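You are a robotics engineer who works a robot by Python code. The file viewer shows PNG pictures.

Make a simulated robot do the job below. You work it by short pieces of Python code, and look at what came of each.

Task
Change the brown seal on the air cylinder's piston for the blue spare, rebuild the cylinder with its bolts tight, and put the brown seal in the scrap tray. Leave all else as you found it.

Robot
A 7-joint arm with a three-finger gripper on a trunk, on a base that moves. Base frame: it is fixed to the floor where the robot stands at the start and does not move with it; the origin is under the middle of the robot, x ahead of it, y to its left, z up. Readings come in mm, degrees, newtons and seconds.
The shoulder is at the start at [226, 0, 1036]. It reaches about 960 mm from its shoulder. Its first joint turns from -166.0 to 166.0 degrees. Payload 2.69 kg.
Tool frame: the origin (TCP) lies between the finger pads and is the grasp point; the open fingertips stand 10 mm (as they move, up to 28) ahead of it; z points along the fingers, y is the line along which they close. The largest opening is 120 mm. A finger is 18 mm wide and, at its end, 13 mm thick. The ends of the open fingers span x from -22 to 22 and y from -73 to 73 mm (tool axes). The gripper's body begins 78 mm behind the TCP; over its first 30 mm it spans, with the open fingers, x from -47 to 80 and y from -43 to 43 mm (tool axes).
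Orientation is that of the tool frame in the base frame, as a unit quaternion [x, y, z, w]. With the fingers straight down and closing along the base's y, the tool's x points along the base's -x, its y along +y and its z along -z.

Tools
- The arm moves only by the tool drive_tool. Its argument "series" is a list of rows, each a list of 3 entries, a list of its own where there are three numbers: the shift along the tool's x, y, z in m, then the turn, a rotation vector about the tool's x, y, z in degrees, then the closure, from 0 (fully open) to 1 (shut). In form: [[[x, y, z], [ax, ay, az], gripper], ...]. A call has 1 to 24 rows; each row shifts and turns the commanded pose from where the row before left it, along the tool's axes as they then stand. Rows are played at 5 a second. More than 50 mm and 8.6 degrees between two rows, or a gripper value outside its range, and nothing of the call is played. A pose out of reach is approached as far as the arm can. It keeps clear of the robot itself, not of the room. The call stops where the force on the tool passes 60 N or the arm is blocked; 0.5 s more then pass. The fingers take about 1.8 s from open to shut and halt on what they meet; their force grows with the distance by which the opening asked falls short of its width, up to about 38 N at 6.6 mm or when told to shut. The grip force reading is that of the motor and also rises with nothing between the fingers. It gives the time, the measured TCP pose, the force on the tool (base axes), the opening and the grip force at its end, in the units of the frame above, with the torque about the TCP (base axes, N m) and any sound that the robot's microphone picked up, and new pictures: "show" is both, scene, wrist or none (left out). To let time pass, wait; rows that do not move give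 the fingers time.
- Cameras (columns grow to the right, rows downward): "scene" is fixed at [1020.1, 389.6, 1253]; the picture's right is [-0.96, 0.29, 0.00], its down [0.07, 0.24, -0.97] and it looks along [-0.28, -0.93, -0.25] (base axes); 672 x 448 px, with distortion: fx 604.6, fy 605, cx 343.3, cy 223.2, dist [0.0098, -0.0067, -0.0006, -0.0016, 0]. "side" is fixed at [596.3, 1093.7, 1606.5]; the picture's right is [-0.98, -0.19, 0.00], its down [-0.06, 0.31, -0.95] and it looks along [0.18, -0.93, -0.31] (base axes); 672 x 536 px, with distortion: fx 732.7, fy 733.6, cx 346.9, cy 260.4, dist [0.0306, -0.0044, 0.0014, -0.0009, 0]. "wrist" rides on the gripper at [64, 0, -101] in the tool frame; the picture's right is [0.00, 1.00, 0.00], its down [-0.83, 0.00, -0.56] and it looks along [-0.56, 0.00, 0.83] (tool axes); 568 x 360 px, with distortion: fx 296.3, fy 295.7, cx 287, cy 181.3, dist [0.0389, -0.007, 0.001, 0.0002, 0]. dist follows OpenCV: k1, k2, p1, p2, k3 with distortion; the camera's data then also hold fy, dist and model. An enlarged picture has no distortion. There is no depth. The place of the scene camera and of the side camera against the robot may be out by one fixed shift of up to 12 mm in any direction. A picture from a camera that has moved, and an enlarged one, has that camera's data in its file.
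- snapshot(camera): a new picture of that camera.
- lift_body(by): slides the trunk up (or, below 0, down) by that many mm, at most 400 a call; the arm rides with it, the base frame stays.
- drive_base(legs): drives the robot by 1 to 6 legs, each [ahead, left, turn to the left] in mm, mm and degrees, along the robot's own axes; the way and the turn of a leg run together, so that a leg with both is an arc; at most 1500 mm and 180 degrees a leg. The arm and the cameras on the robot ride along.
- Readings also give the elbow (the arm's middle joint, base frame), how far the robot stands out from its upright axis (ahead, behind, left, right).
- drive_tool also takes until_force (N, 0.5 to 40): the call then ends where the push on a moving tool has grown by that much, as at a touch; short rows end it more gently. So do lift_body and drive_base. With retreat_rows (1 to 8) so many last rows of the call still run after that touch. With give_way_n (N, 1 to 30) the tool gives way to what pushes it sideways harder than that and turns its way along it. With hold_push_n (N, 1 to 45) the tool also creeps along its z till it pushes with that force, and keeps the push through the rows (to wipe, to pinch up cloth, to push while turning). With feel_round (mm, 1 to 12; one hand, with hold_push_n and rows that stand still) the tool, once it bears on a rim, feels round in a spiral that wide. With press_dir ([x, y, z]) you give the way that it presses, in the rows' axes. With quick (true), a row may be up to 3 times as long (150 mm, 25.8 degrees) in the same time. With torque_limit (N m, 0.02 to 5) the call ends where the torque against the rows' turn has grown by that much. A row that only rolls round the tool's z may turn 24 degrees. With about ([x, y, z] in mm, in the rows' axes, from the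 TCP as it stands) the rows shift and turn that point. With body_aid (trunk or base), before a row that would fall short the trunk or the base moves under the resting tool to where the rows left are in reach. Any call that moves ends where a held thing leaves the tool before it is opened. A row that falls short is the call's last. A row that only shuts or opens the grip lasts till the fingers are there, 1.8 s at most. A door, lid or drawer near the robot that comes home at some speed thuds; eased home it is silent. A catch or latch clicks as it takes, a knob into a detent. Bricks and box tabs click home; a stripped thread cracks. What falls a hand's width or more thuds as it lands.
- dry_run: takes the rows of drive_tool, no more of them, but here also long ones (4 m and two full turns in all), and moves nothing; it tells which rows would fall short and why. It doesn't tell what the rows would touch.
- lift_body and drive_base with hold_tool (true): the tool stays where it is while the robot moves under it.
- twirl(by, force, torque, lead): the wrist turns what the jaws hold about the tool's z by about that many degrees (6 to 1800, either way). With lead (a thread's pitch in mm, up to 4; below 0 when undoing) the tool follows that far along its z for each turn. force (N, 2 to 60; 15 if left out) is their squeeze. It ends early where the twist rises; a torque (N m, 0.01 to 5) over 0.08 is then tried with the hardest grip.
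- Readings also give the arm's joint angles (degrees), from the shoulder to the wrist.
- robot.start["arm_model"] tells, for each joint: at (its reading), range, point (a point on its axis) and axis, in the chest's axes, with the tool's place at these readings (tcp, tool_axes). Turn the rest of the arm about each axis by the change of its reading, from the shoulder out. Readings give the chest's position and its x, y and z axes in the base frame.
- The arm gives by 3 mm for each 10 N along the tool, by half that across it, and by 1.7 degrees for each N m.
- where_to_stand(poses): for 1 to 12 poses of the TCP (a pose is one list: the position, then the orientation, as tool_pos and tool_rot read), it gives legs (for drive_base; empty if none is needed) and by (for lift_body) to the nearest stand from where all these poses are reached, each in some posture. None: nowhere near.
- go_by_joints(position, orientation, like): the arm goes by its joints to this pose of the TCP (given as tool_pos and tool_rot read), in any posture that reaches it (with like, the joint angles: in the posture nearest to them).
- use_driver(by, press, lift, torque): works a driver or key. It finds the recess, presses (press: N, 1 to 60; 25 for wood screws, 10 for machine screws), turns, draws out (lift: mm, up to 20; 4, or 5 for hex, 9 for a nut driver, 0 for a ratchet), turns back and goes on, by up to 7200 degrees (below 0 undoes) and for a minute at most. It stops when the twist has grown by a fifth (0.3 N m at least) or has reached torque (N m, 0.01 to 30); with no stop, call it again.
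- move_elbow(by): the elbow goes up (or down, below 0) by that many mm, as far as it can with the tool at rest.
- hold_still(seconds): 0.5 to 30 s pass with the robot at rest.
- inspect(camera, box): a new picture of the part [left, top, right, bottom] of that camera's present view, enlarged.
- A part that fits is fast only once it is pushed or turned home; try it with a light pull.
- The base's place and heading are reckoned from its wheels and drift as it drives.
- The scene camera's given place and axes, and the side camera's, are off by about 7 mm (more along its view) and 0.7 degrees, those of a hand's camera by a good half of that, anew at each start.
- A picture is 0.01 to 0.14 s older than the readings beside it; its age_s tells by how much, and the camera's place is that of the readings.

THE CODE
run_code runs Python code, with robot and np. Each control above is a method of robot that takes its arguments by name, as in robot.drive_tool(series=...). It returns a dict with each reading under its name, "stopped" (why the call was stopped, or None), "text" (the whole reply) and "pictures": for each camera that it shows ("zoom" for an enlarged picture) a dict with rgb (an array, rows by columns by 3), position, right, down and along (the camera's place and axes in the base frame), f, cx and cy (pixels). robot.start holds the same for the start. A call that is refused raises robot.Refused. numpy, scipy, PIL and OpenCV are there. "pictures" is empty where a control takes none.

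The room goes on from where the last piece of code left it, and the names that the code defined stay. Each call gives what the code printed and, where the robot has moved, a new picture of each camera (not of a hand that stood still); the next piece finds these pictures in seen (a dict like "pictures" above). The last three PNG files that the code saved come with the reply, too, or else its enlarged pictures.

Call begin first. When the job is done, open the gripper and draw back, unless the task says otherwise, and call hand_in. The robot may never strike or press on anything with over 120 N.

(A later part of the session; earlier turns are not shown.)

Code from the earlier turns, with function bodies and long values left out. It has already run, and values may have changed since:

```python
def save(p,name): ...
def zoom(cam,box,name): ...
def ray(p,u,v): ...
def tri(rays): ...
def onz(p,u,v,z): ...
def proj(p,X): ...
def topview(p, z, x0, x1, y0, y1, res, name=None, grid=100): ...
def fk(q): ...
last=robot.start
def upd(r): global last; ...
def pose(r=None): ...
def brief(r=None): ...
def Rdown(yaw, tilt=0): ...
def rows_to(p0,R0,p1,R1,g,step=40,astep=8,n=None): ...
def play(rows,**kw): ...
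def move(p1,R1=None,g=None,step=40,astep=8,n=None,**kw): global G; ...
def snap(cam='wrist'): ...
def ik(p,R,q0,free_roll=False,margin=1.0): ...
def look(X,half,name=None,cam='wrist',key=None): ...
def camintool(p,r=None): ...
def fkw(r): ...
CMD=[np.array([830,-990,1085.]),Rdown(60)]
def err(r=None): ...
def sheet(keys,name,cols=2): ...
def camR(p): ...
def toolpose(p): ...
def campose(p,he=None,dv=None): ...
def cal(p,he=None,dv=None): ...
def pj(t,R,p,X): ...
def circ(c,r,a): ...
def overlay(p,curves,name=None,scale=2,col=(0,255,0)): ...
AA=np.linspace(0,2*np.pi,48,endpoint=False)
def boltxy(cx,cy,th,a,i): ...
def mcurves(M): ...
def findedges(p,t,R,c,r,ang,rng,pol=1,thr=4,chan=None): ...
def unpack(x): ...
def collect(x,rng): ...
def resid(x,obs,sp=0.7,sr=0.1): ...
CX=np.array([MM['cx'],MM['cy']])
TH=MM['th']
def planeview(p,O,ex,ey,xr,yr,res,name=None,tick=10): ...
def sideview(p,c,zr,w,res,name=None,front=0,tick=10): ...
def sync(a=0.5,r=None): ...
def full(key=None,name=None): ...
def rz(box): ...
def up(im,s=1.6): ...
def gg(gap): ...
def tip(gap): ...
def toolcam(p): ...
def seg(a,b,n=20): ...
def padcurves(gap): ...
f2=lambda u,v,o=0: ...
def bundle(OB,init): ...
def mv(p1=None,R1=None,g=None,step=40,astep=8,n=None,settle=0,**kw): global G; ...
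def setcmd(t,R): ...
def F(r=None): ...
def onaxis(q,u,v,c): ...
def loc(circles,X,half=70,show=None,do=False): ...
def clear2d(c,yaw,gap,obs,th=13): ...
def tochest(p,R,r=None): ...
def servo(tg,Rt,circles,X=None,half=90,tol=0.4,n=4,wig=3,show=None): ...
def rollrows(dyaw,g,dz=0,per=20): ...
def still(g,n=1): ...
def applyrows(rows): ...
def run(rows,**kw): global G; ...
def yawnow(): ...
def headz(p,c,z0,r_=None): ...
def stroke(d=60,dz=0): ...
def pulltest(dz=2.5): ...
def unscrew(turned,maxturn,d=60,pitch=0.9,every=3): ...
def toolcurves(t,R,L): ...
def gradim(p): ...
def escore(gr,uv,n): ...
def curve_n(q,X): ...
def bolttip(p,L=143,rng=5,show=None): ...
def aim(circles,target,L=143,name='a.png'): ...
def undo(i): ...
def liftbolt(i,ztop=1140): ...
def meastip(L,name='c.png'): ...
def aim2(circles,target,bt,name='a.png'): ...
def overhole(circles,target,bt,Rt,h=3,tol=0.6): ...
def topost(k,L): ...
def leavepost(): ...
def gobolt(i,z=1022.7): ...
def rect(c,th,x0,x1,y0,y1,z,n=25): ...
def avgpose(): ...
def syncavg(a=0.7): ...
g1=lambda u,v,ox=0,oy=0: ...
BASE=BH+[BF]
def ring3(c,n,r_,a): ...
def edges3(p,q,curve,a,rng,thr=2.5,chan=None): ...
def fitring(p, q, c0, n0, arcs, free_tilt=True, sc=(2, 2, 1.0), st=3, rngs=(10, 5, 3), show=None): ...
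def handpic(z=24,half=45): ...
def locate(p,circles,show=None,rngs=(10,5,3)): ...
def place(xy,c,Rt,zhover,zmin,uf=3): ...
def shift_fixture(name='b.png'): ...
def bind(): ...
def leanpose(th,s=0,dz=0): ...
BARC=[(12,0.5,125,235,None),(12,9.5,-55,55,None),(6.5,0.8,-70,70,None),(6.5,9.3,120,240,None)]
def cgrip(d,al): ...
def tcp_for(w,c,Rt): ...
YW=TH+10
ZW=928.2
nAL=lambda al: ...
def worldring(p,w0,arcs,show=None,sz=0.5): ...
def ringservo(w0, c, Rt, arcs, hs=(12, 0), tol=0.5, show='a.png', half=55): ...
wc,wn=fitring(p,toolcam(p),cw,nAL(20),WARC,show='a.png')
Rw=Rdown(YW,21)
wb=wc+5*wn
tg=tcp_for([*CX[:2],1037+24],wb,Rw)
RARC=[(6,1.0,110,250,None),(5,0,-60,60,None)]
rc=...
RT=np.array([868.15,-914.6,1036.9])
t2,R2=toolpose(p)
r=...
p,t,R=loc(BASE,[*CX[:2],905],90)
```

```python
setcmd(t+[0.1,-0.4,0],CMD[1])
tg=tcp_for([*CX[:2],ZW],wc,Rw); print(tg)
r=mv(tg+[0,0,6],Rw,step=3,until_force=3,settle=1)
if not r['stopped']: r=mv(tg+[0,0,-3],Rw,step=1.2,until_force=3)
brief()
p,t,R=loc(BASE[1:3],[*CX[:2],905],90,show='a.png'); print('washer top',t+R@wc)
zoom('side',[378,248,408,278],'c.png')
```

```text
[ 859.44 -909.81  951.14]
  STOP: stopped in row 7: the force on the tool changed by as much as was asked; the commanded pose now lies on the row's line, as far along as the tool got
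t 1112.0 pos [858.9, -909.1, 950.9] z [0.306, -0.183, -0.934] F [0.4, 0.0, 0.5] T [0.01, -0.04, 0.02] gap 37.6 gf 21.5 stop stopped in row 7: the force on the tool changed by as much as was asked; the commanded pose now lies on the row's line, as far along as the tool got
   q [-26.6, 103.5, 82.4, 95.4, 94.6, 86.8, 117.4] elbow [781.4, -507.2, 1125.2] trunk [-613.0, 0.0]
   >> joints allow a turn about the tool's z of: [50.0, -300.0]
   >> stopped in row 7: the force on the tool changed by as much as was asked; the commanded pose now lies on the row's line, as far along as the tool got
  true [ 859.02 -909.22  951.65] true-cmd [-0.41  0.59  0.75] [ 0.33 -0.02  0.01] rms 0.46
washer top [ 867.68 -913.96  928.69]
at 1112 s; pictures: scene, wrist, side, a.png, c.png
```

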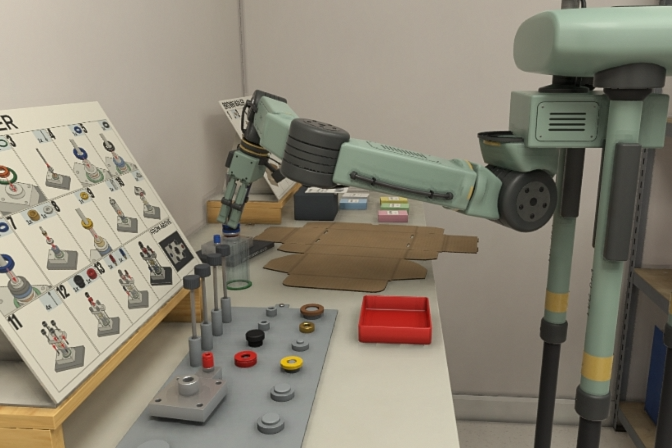

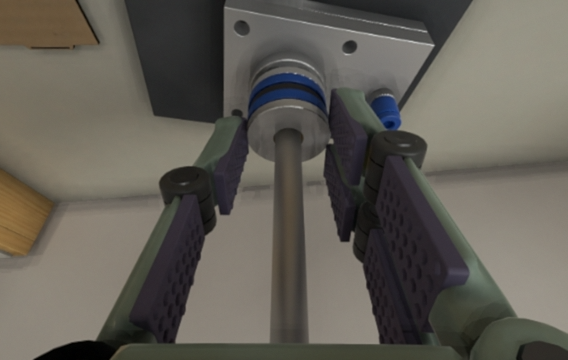

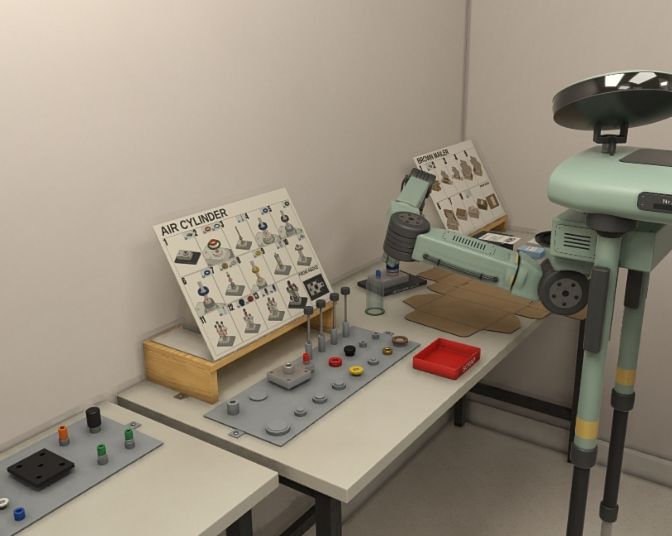

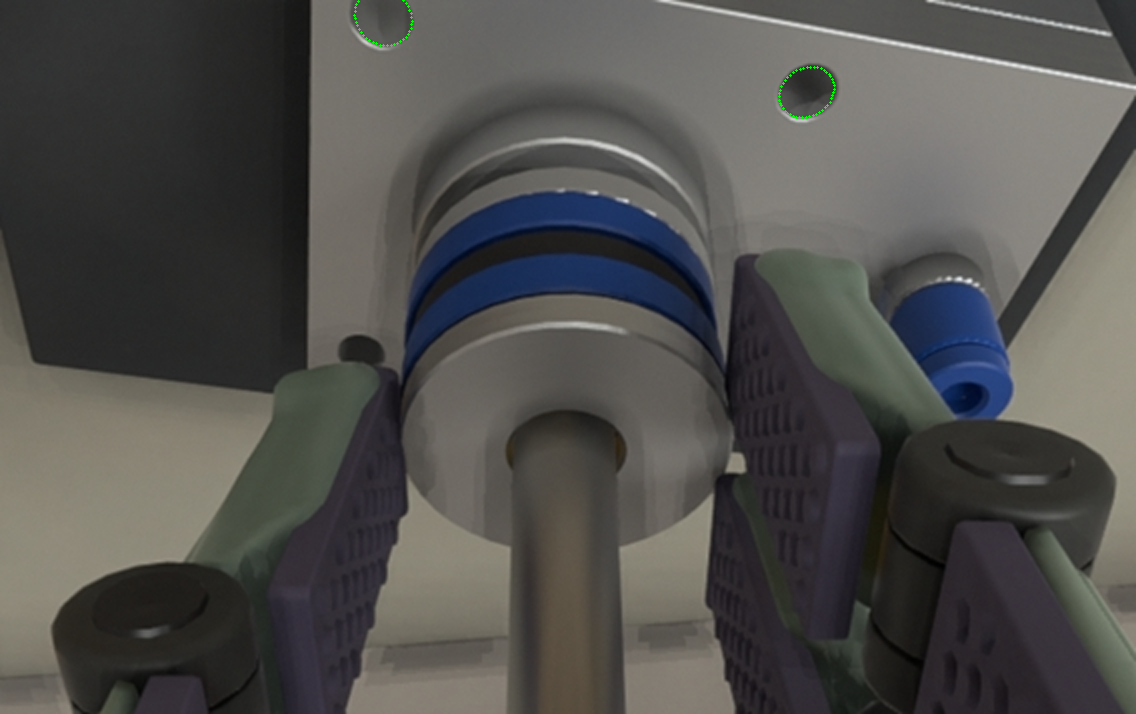

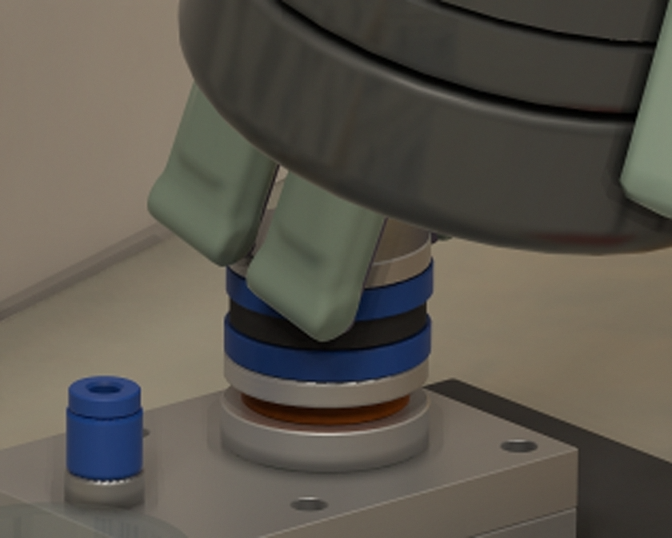

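```python
mv(g=gg(50),settle=3)
r=mv(CMD[0]+[0,0,25],Rw,step=6,until_force=4)
mv([CMD[0][0],CMD[0][1],1085],Rw,step=20,settle=1)
mv([800,-780,1080],Rdown(-10,0),settle=1)
zoom('scene',[216,212,246,242],'b.png')
Rb=Rdown(20); w0=np.array([815.8,-449.5,865.0])
mv([815,-480,1040],Rb,g=gg(40))
mv([815.8,-449.5,950],Rb,settle=3)
p=look(w0,40); w=worldring(p,w0,BARC,show='a.png'); print(w)
```

```text
ring c [-0.18 -0.16 85.56] tilt [ 0. -0.] rms 0.54
[ 814.42 -449.96  864.8 ]
at 1121 s; pictures: scene, wrist, side, b.png, a.png
```

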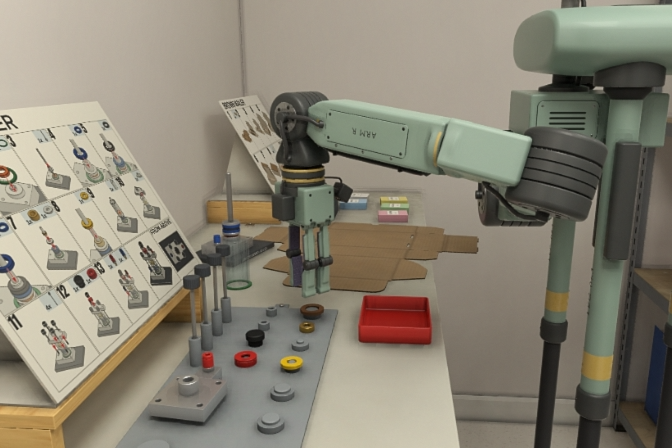

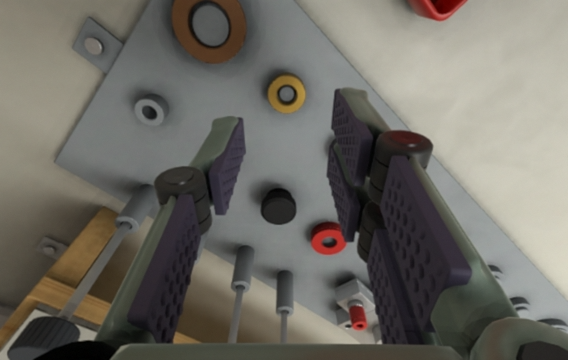

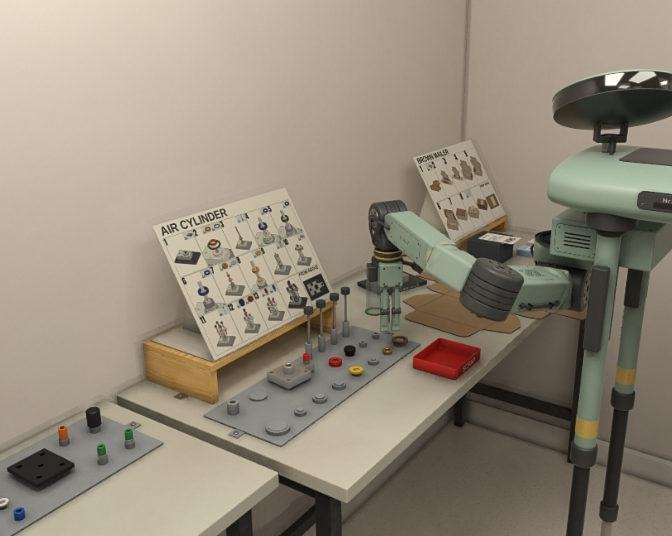

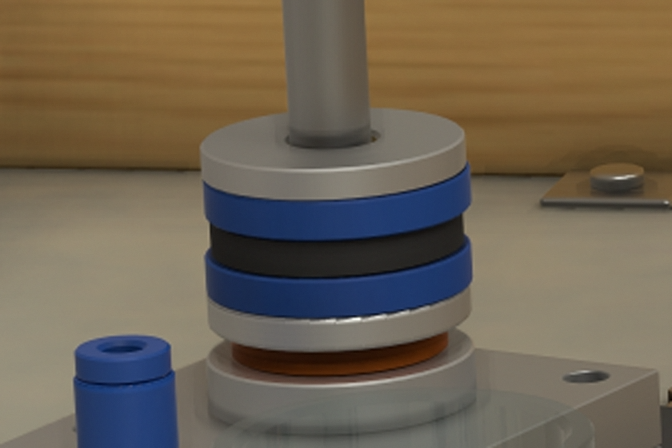

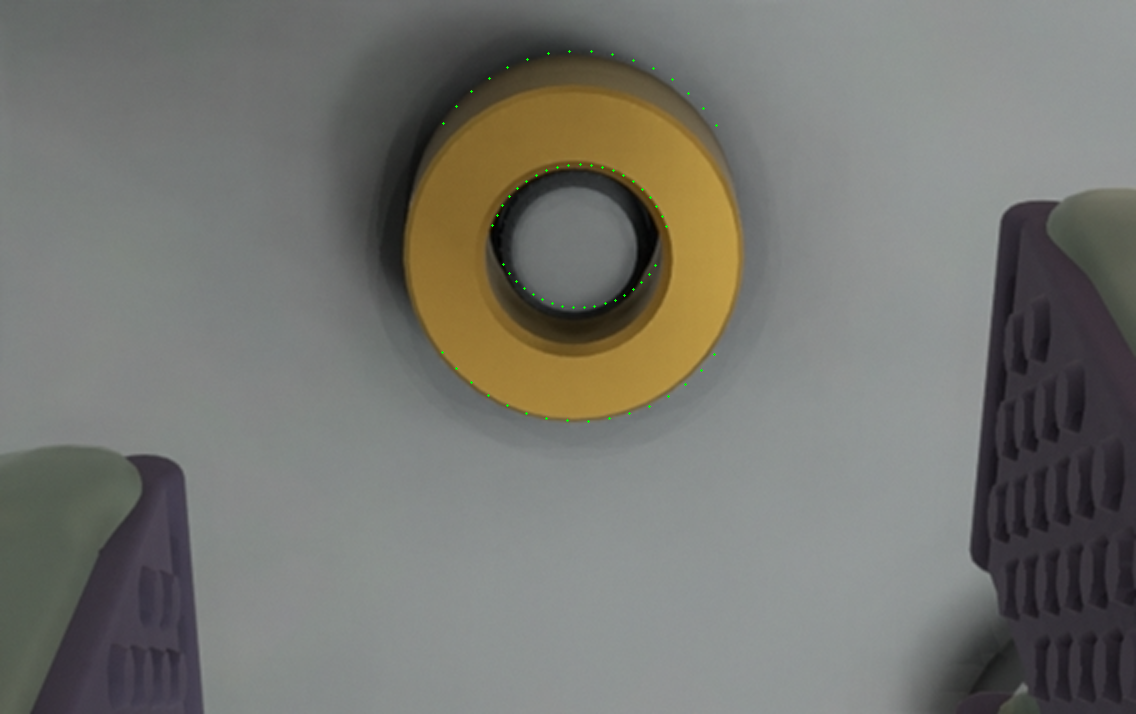

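```python
cbr=np.array([0,0,22.3])
w0=np.array([814.8,-450.0,865.0])
mv(g=gg(36))
cc=ringservo(w0,cbr,Rb,BARC,show='a.png',half=40); brief()
```

```text
ring c [-1.11 -0.55 35.04] tilt [ 0. -0.] rms 0.5
   h 12 ring minus wanted [ 1.21 -0.15 -0.74]
  ring c [ 0.37 -0.53 22.14] tilt [0. 0.] rms 0.46
   h 0 ring minus wanted [-0.17 -0.62  0.16]
  ring c [-0.42  0.32 22.56] tilt [0. 0.] rms 0.46
   h 0 ring minus wanted [ 0.29  0.45 -0.26]
  ring c [-0.   -0.16 21.99] tilt [0. 0.] rms 0.45
   h 0 ring minus wanted [ 0.06 -0.15  0.31]
t 1129.3 pos [814.4, -449.2, 886.6] z [0.001, 0.006, -1.0] F [0.2, 0.1, -0.4] T [0.01, -0.02, -0.03] gap 35.8 gf 0.1 stop None
   q [-93.6, 100.4, 80.9, 124.9, 76.5, 91.6, 103.3] elbow [590.1, -168.9, 1106.1] trunk [-613.0, 0.0]
   >> mean force: [0.28, 0.23, -0.02]
   >> joints allow a turn about the tool's z of: [70.0, -110.0]
at 1129 s; pictures: scene, wrist, side, a.png
```

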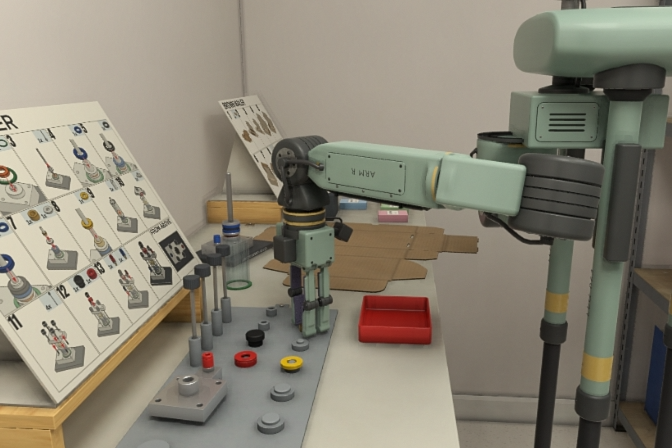

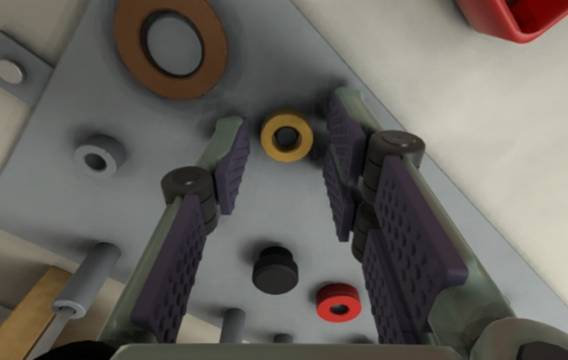

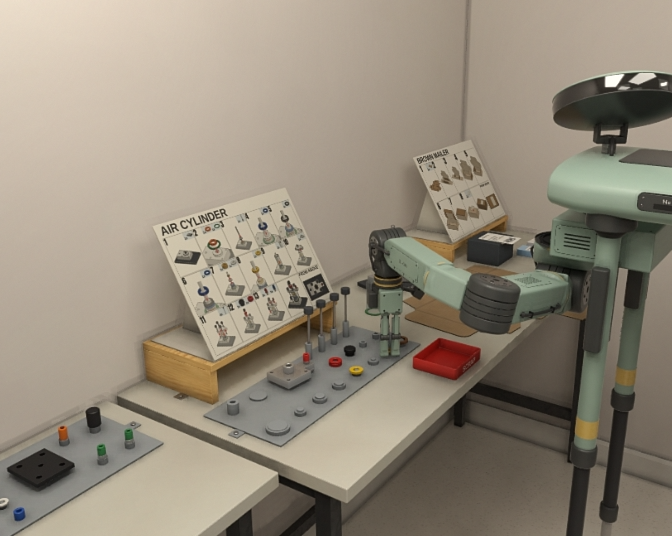

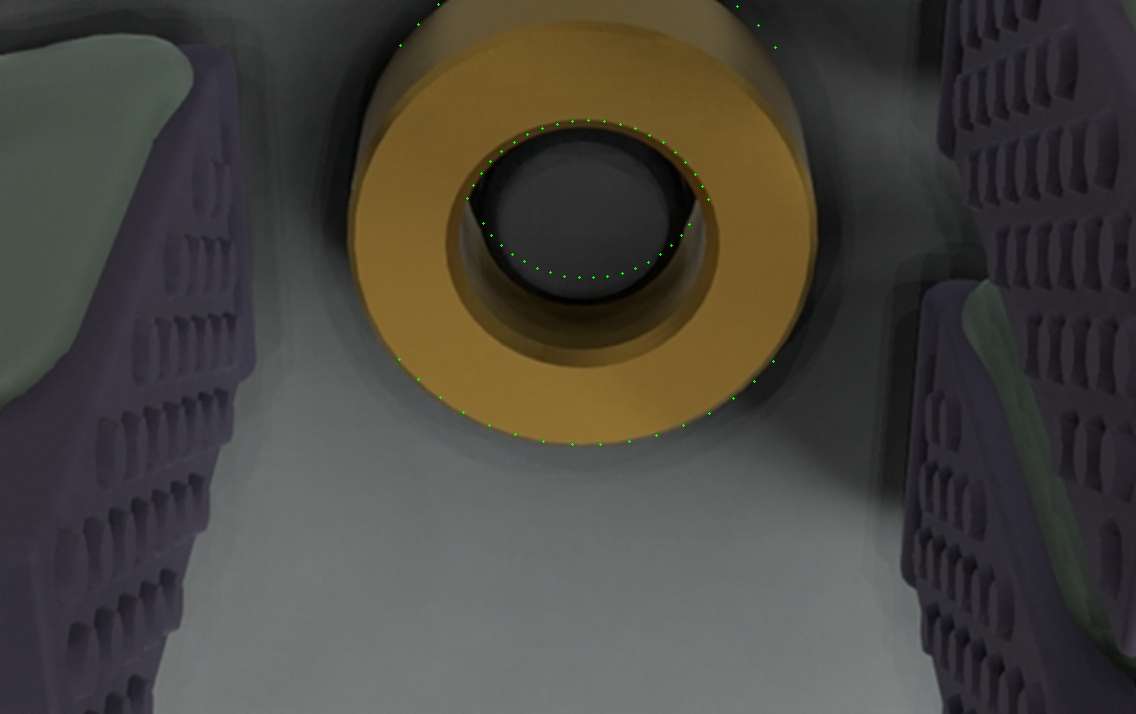

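```python
mv(g=gg(29),settle=2); mv(g=gg(15),settle=4); brief()
r=mv(CMD[0]+[0,0,12],step=2,until_force=5,settle=1)
mv(CMD[0]+[0,0,50],step=15,settle=1)
mv([815,-480,1050],Rb); mv([800,-780,1090],Rdown(-20),settle=3); brief()
p=handpic(25,36); bc,bn=fitring(p,toolcam(p),cbr,[0,0,1],BARC,show='a.png')
```

```text
t 1132.1 pos [814.4, -449.3, 886.6] z [0.001, 0.006, -1.0] F [0.1, -0.2, -0.2] T [0.0, 0.0, -0.01] gap 22.3 gf 36.8 stop None
   q [-93.6, 100.4, 80.9, 124.9, 76.5, 91.6, 103.3] elbow [590.1, -168.9, 1106.1] trunk [-613.0, 0.0]
   >> mean force: [-0.09, -0.18, 0.02]
   >> joints allow a turn about the tool's z of: [70.0, -110.0]
t 1138.3 pos [798.2, -779.7, 1089.9] z [0.005, 0.005, -1.0] F [0.5, 0.1, -0.7] T [0.06, 0.03, 0.03] gap 22.3 gf 36.0 stop None
   q [-38.9, 118.0, 71.8, 92.0, 60.7, 105.1, 114.1] elbow [742.5, -441.8, 1215.9] trunk [-613.0, 0.0]
   >> mean force: [0.09, -0.69, -0.08]
   >> joints allow a turn about the tool's z of: [60.0, -290.0]
  ring c [-0.96  0.1  23.36] tilt [ 0.13 -0.31] rms 0.31
at 1138 s; pictures: scene, wrist, side, a.png
```

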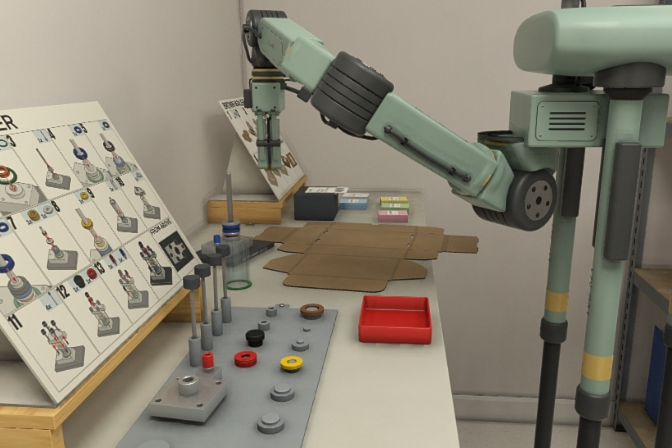

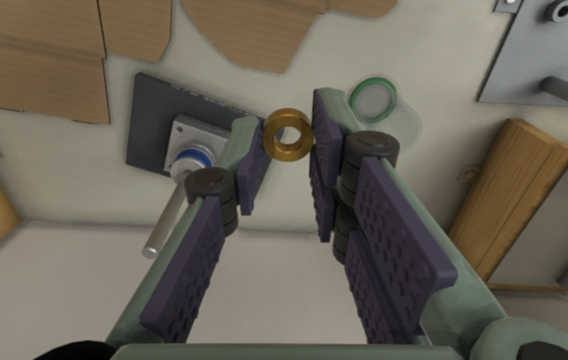

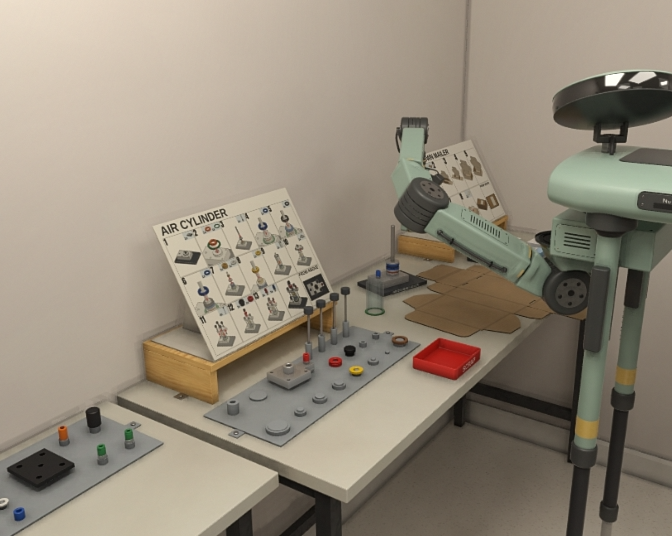

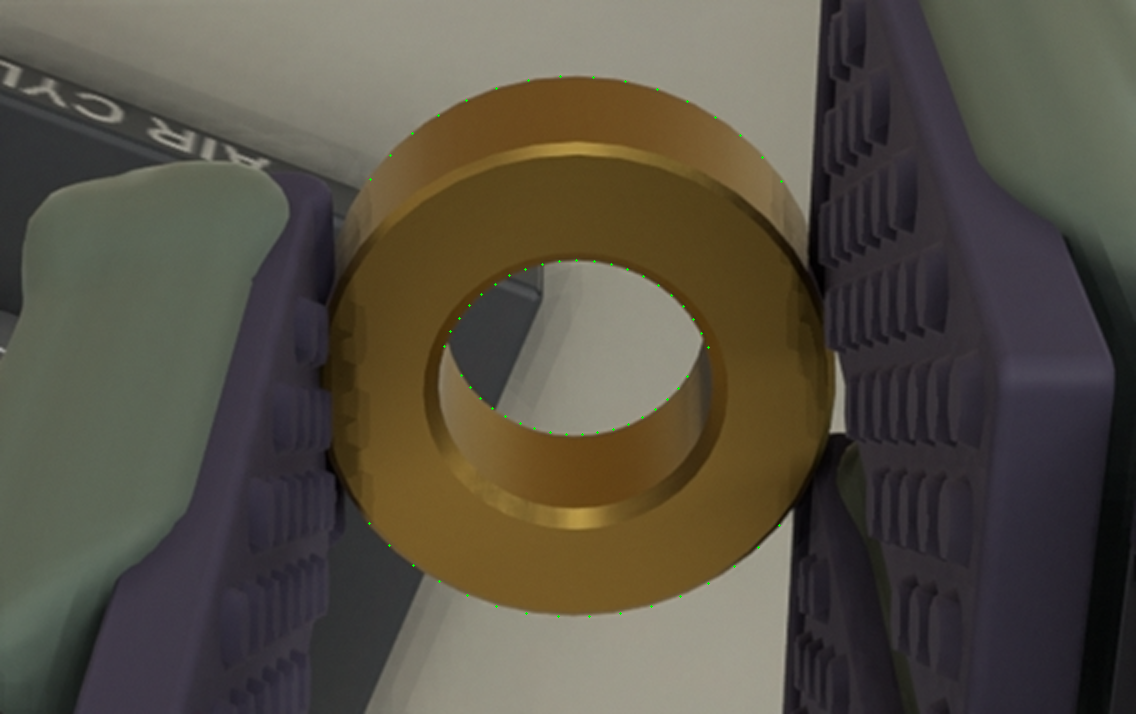

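```python
def rodhover(cbot,Rt,h=42,show='b.png',RT0=None):
    RT0=RT if RT0 is None else RT0
    mv(tcp_for(RT0+[0,0,h],cbot,Rt),Rt,step=25,settle=3)
    p=look(RT0,31); t,R=toolpose(p)
    rc,rn=fitring(p,toolcam(p),R.T@(RT0-t),R.T@[0,0,-1.],[(6,1.0,110,250,None),(4.85,0,-60,60,None)],free_tilt=False,sc=(3,3,0.4),show=show,rngs=(20,10,4))
    print('rod top world',t+R@rc,'rod-ring',R@(rc-cbot))
    return rc,R
def throughhole(cbot,n,rh,name='a.png',RT0=None):
    RT0=RT if RT0 is None else RT0
    p=look(RT0,31); t,R=toolpose(p); print('hole-rod by pose',t+R@cbot-RT0)
    h=(t+R@cbot-RT0)[2]
    overlay(toolcam(p),[ring3(cbot+(h+1.0)*n,n,6,AA),ring3(cbot-0.7*n,n,rh,AA)],name,scale=1)
    return p
bc=np.array([-0.3,0.1,22.2]); nz=np.array([0,0,1.]); bb=bc+10*nz
Rv=Rdown(TH+10)
rc,R=rodhover(bb,Rv)
setcmd(RT-R@rc,R)
mv(tcp_for(RT+[0,0,9],bb,Rv),Rv,step=8,settle=2)
mv(tcp_for(RT+[0,0,2],bb,Rv),Rv,step=3,settle=3,until_force=3)
p=throughhole(bb,nz,6.5)
```

```text
ring c [ 1.47 -1.57 73.97] tilt [-0. -0.] rms 0.75
rod top world [ 866.56 -915.12 1037.  ] rod-ring [ -2.16  -0.53 -41.79]
hole-rod by pose [-2.1  -0.06  1.29]
at 1143 s; pictures: scene, wrist, side, b.png, a.png
```

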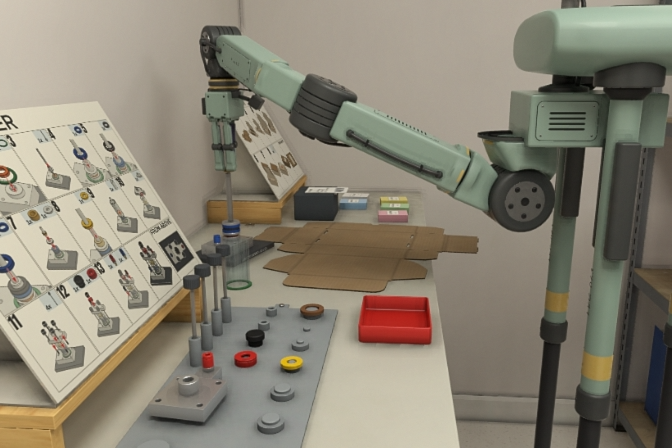

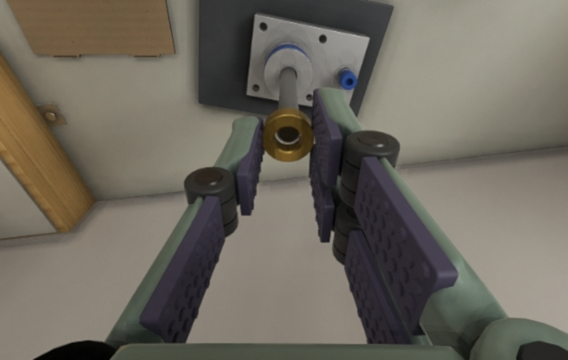

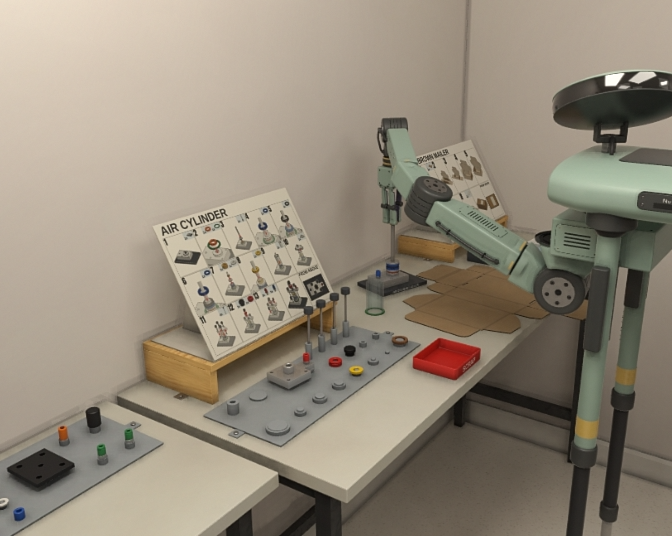

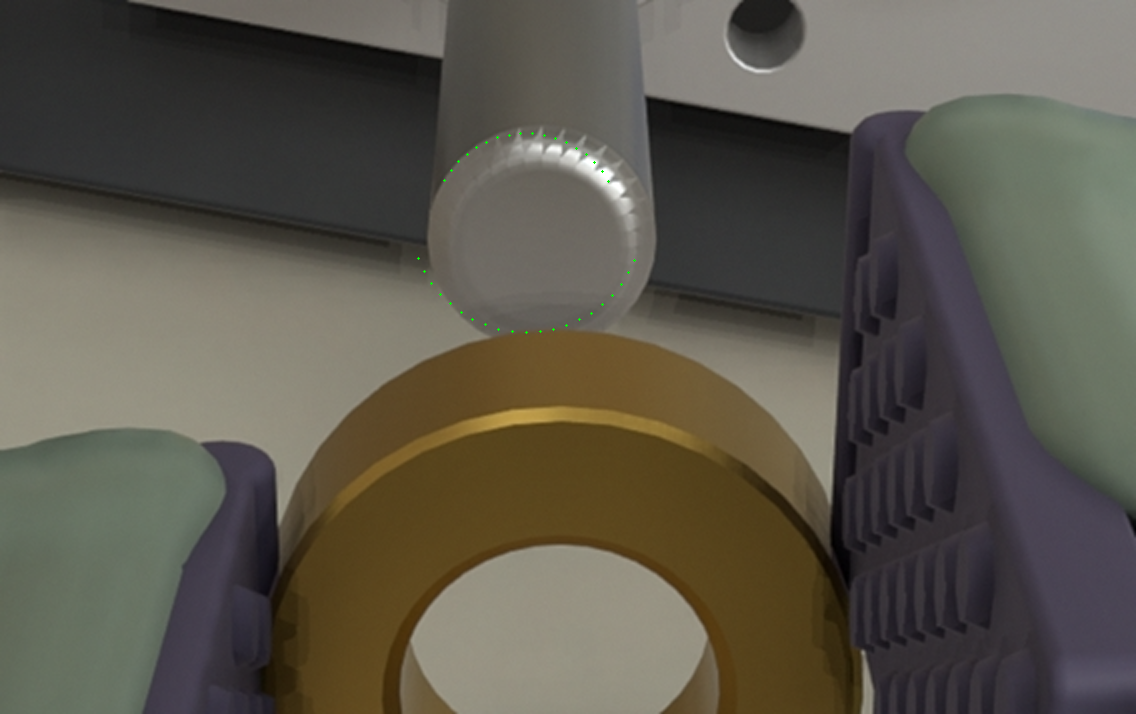

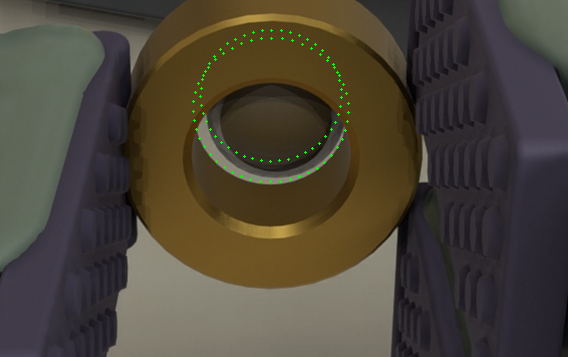

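```python
setcmd(CMD[0]-CMD[1]@[-0.9,0.3,0],CMD[1])
tg=tcp_for([*CX[:2],938.2],bc,Rv); print(tg)
r=mv([tg[0],tg[1],CMD[0][2]-14],step=1.4,until_force=3,settle=1); brief()
if not r['stopped']:
    r=mv([tg[0],tg[1],975],step=4,until_force=3,settle=3); brief()
p,t,R=loc(BASE,[*CX[:2],905],90,show='a.png'); print('sleeve top',t+R@bc)
zoom('scene',[210,195,255,245],'b.png')
```

```text
[ 867.78 -914.61  960.4 ]
  STOP: stopped in row 6: the force on the tool changed by as much as was asked; the commanded pose now lies on the row's line, as far along as the tool got
t 1145.0 pos [867.4, -914.1, 1067.1] z [-0.003, 0.005, -1.0] F [0.5, 0.6, -1.2] T [0.01, 0.02, 0.01] gap 22.3 gf 36.1 stop stopped in row 6: the force on the tool changed by as much as was asked; the commanded pose now lies on the row's line, as far along as the tool got
   q [-11.0, 113.8, 84.1, 57.2, 72.3, 107.5, 137.2] elbow [743.2, -594.4, 1186.6] trunk [-614.0, -1.0]
   >> joints allow a turn about the tool's z of: [30.0, -310.0]
   >> stopped in row 6: the force on the tool changed by as much as was asked; the commanded pose now lies on the row's line, as far along as the tool got
  true [ 866.13 -914.01 1066.72] true-cmd [-1.04  0.38 -0.38] [0.24 0.2  0.04] rms 0.34
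sleeve top [ 866.35 -913.99 1044.51]
at 1145 s; pictures: scene, wrist, side, a.png, b.png
```

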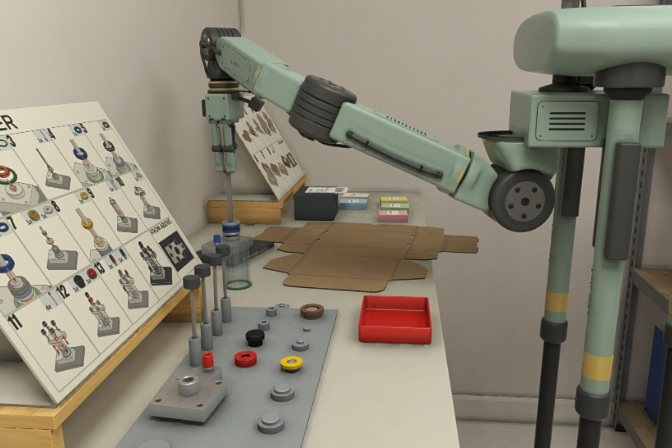

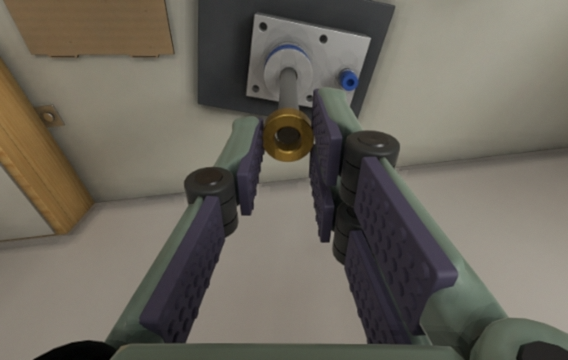

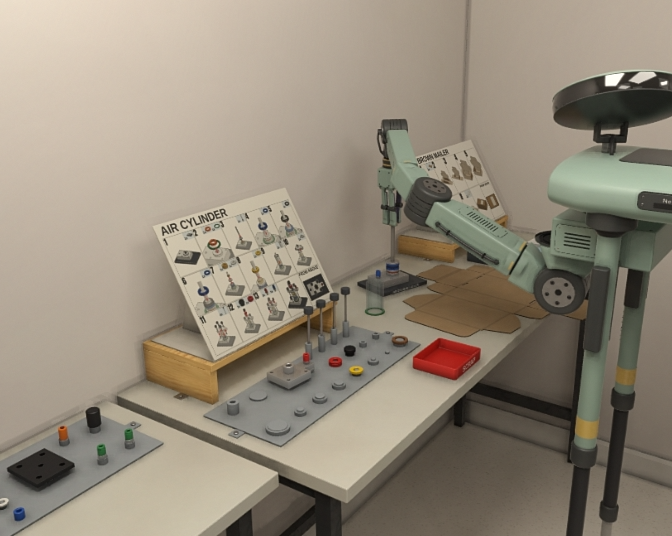

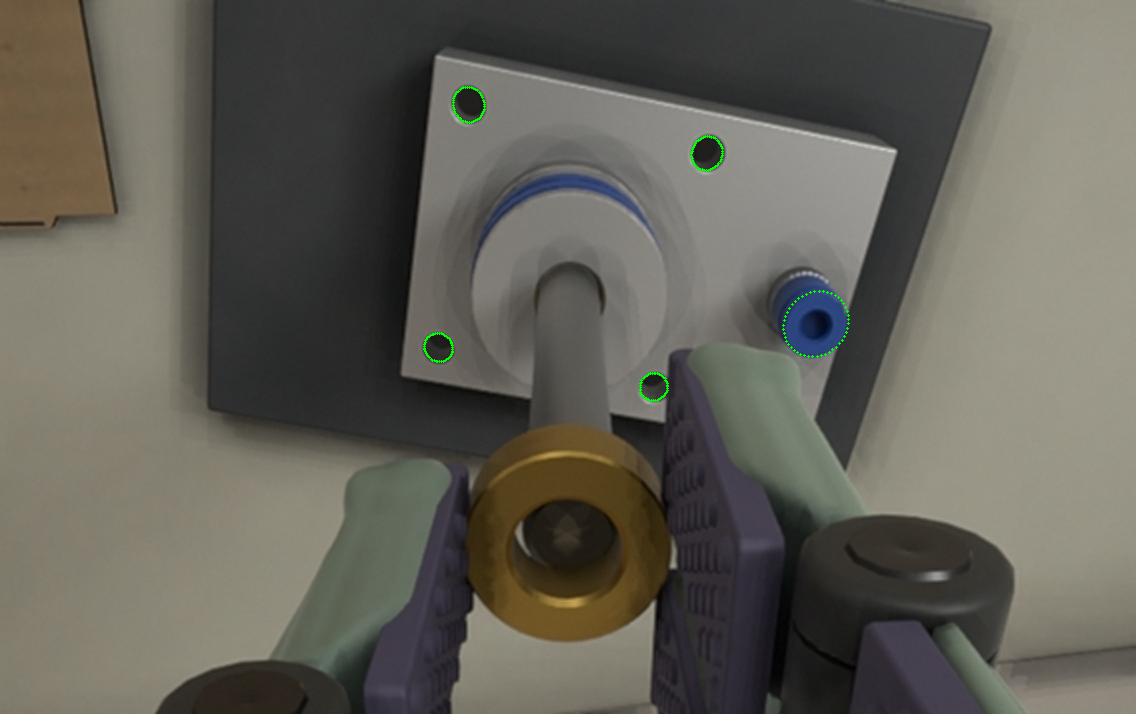

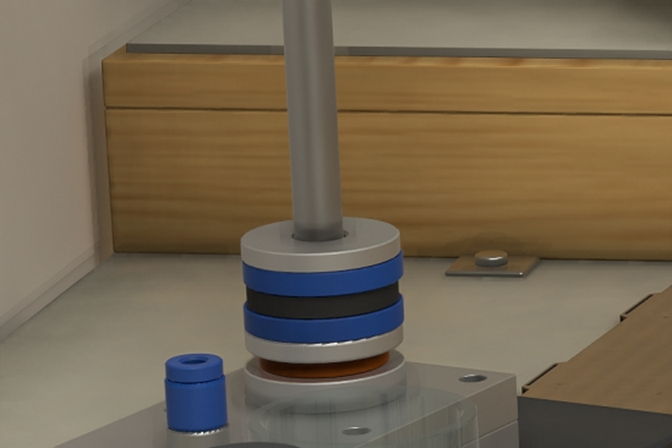

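```python
setcmd(t,CMD[1])
r=mv([tg[0],tg[1],CMD[0][2]-0.3],settle=3); print(F())
p=look(RT,31,'b.png')
r=mv([tg[0],tg[1],CMD[0][2]-12],step=1.4,until_force=4,settle=1); brief()
if not r['stopped']:
    r=mv([tg[0],tg[1],975],step=4,until_force=4,settle=3); brief()
p,t,R=loc(BASE,[*CX[:2],905],90,show='a.png'); print('sleeve top',t+R@bc)
```

```text
[-0.3  -0.06 -0.74]
t 1148.1 pos [868.8, -915.1, 1054.3] z [-0.003, 0.005, -1.0] F [0.6, -0.8, 0.0] T [0.02, -0.01, 0.03] gap 22.3 gf 36.4 stop None
   q [-11.4, 112.8, 84.4, 58.3, 72.7, 106.5, 136.8] elbow [742.3, -594.7, 1180.8] trunk [-614.0, -1.0]
   >> joints allow a turn about the tool's z of: [30.0, -310.0]
t 1152.9 pos [867.8, -916.4, 976.6] z [-0.003, 0.005, -1.0] F [0.5, -0.3, 0.3] T [-0.01, -0.01, 0.04] gap 22.3 gf 36.9 stop None
   q [-15.3, 106.9, 86.5, 68.1, 75.3, 99.6, 132.8] elbow [765.7, -577.1, 1144.1] trunk [-614.0, -1.0]
   >> mean force: [0.26, -0.06, -0.39]
   >> joints allow a turn about the tool's z of: [40.0, -310.0]
  true [ 867.46 -914.52  975.63] true-cmd [-0.32  0.09  0.63] [0.21 0.24 0.05] rms 0.52
sleeve top [ 867.67 -914.51  953.43]
at 1153 s; pictures: scene, wrist, side, b.png, a.png
```

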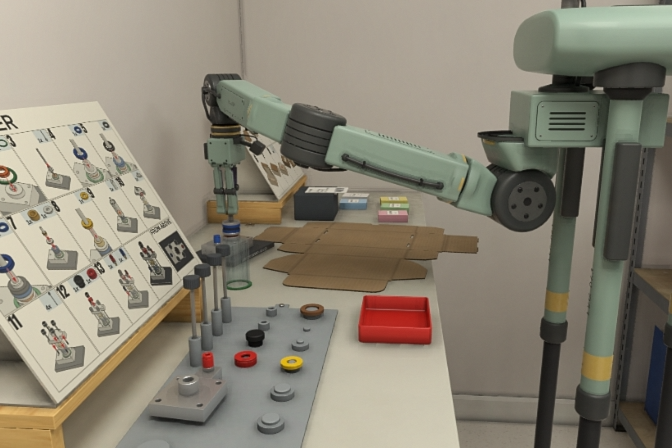

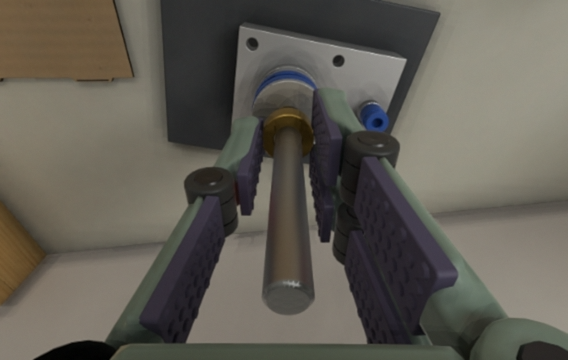

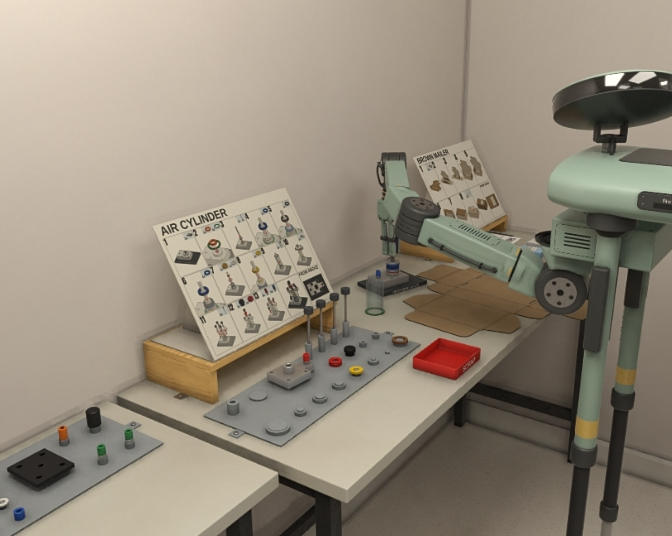

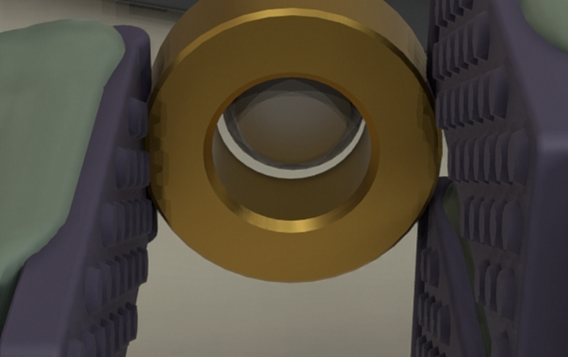

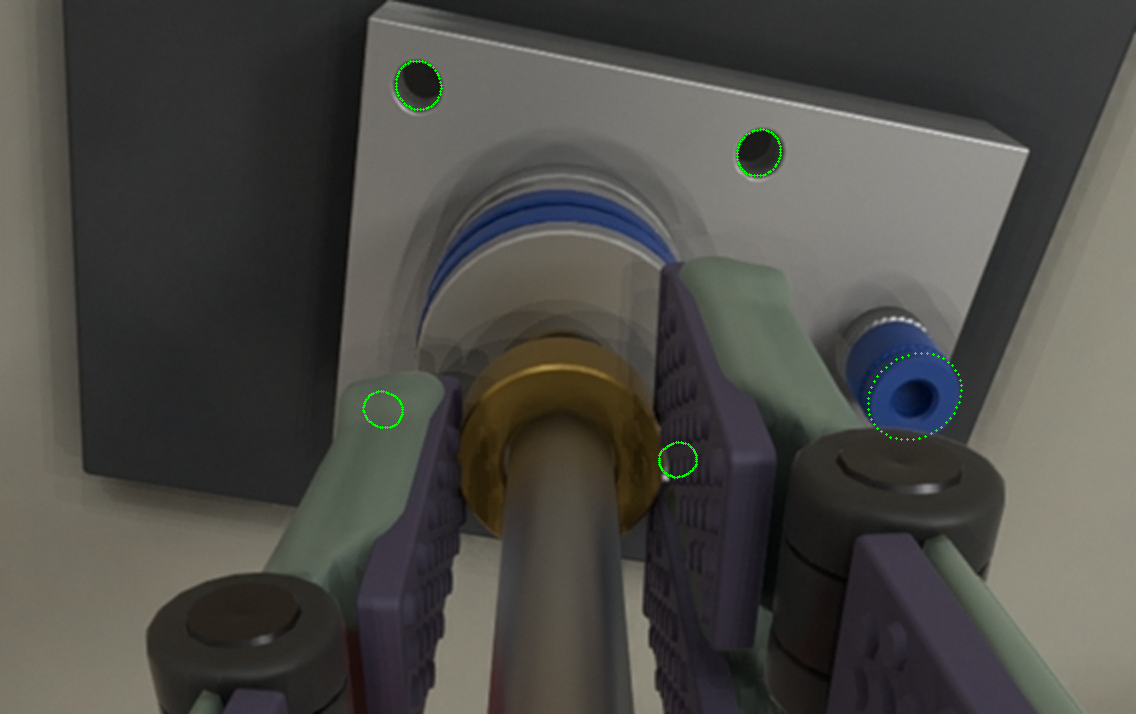

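```python
setcmd(t,CMD[1])
r=mv([tg[0],tg[1],957],step=1.5,until_force=4); brief()
p,t,R=loc(BASE[1:3],[*CX[:2],905],90); print('sleeve top',t+R@bc)
zoom('scene',[212,204,252,244],'b.png')
z0=CMD[0][2]
for k in range(8):
    r=mv(CMD[0]+[0,0,-1.3],settle=2); print(round(CMD[0][2],1),r['tool_pos'],F())
    if F()[2]>20: break
zoom('scene',[212,204,252,244],'c.png')
```

```text
STOP: stopped in row 13: the force on the tool changed by as much as was asked; the commanded pose now lies on the row's line, as far along as the tool got
  !! heard: snap
t 1156.2 pos [868.5, -915.0, 959.9] z [-0.001, 0.004, -1.0] F [0.0, -0.4, 0.7] T [0.0, -0.06, 0.01] gap 22.3 gf 36.5 stop stopped in row 13: the force on the tool changed by as much as was asked; the commanded pose now lies on the row's line, as far along as the tool got
   q [-15.7, 105.8, 87.2, 69.4, 76.1, 98.2, 132.3] elbow [765.5, -573.5, 1135.3] trunk [-614.0, -1.0]
   >> joints allow a turn about the tool's z of: [40.0, -310.0]
   >> heard: snap
   >> stopped in row 13: the force on the tool changed by as much as was asked; the commanded pose now lies on the row's line, as far along as the tool got
  true [ 867.86 -914.78  959.9 ] true-cmd [ 0.13 -0.18  0.01] [0.21 0.06 0.02] rms 0.5
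sleeve top [ 868.14 -914.77  937.7 ]
958.6 [868.3, -914.9, 959.9] [ 2.14 -1.13  2.18]
957.3 [868.2, -914.8, 959.9] [ 2.37 -0.91  3.85]
956.0 [868.3, -914.9, 959.8] [ 1.56 -0.62  5.95]
954.7 [868.2, -914.8, 959.8] [ 1.77 -0.29  8.77]
953.4 [868.2, -914.8, 959.8] [ 1.51 -0.34 11.01]
952.1 [868.2, -914.8, 959.7] [ 1.97  0.18 13.22]
950.8 [868.0, -914.7, 959.7] [ 2.75 -0.96 15.72]
949.5 [868.0, -914.7, 959.7] [ 2.73 -0.47 17.98]
at 1162 s; pictures: scene, wrist, side, b.png, c.png
```

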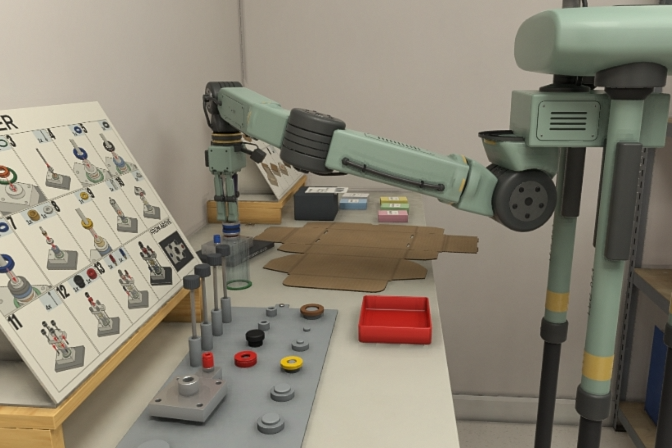

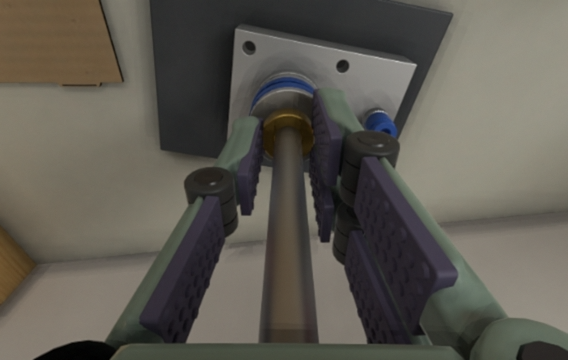

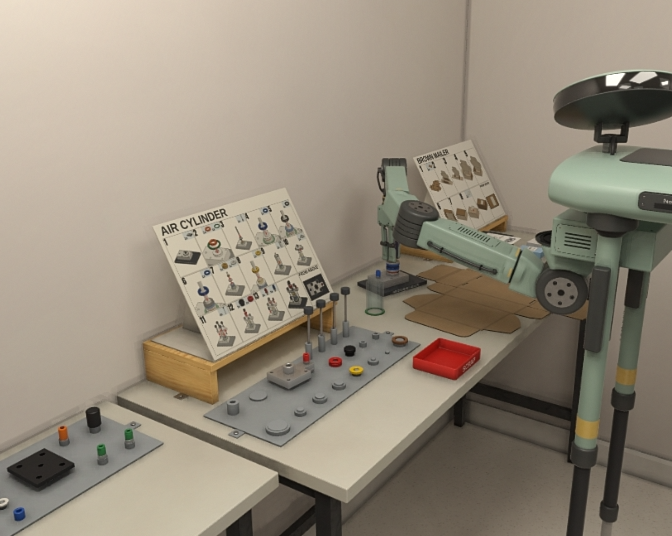

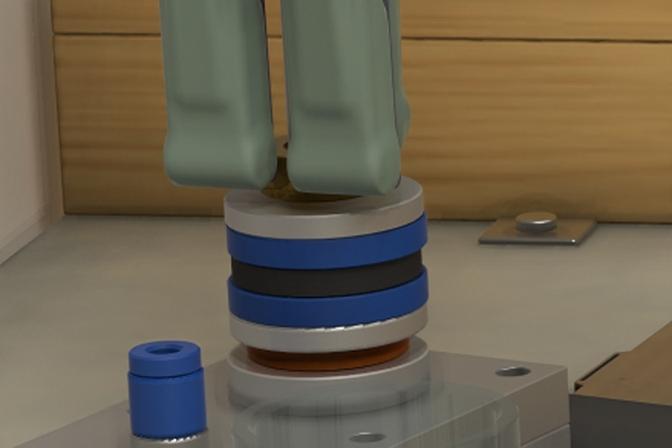

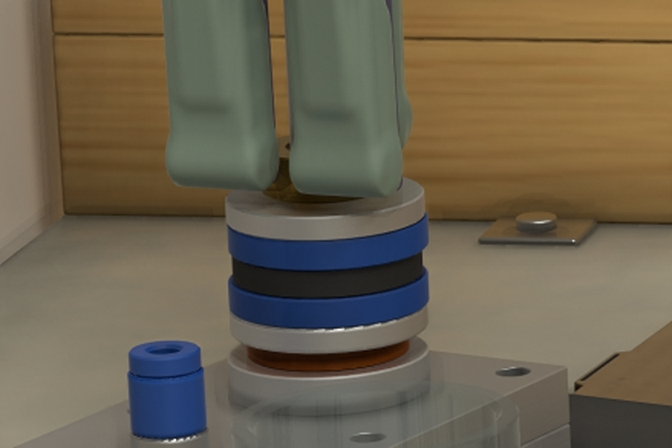

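```python
mv([CMD[0][0],CMD[0][1],959.9],step=2.5,settle=3); print(last['tool_pos'],F())
for k in range(2):
    r=mv(CMD[0]+[0,0,1.3],settle=3); print(round(CMD[0][2],1),r['tool_pos'],F())
    if F()[2]<-3: break
zoom('scene',[212,204,252,244],'c.png')
```

```text
[868.3, -915.0, 960.1] [ 1.4  -0.35 -1.52]
961.2 [867.5, -914.3, 962.0] [ 0.04  0.12 -1.97]
962.5 [867.4, -914.6, 961.8] [ 0.34 -0.31 -2.1 ]
at 1166 s; pictures: scene, wrist, side, c.png
```

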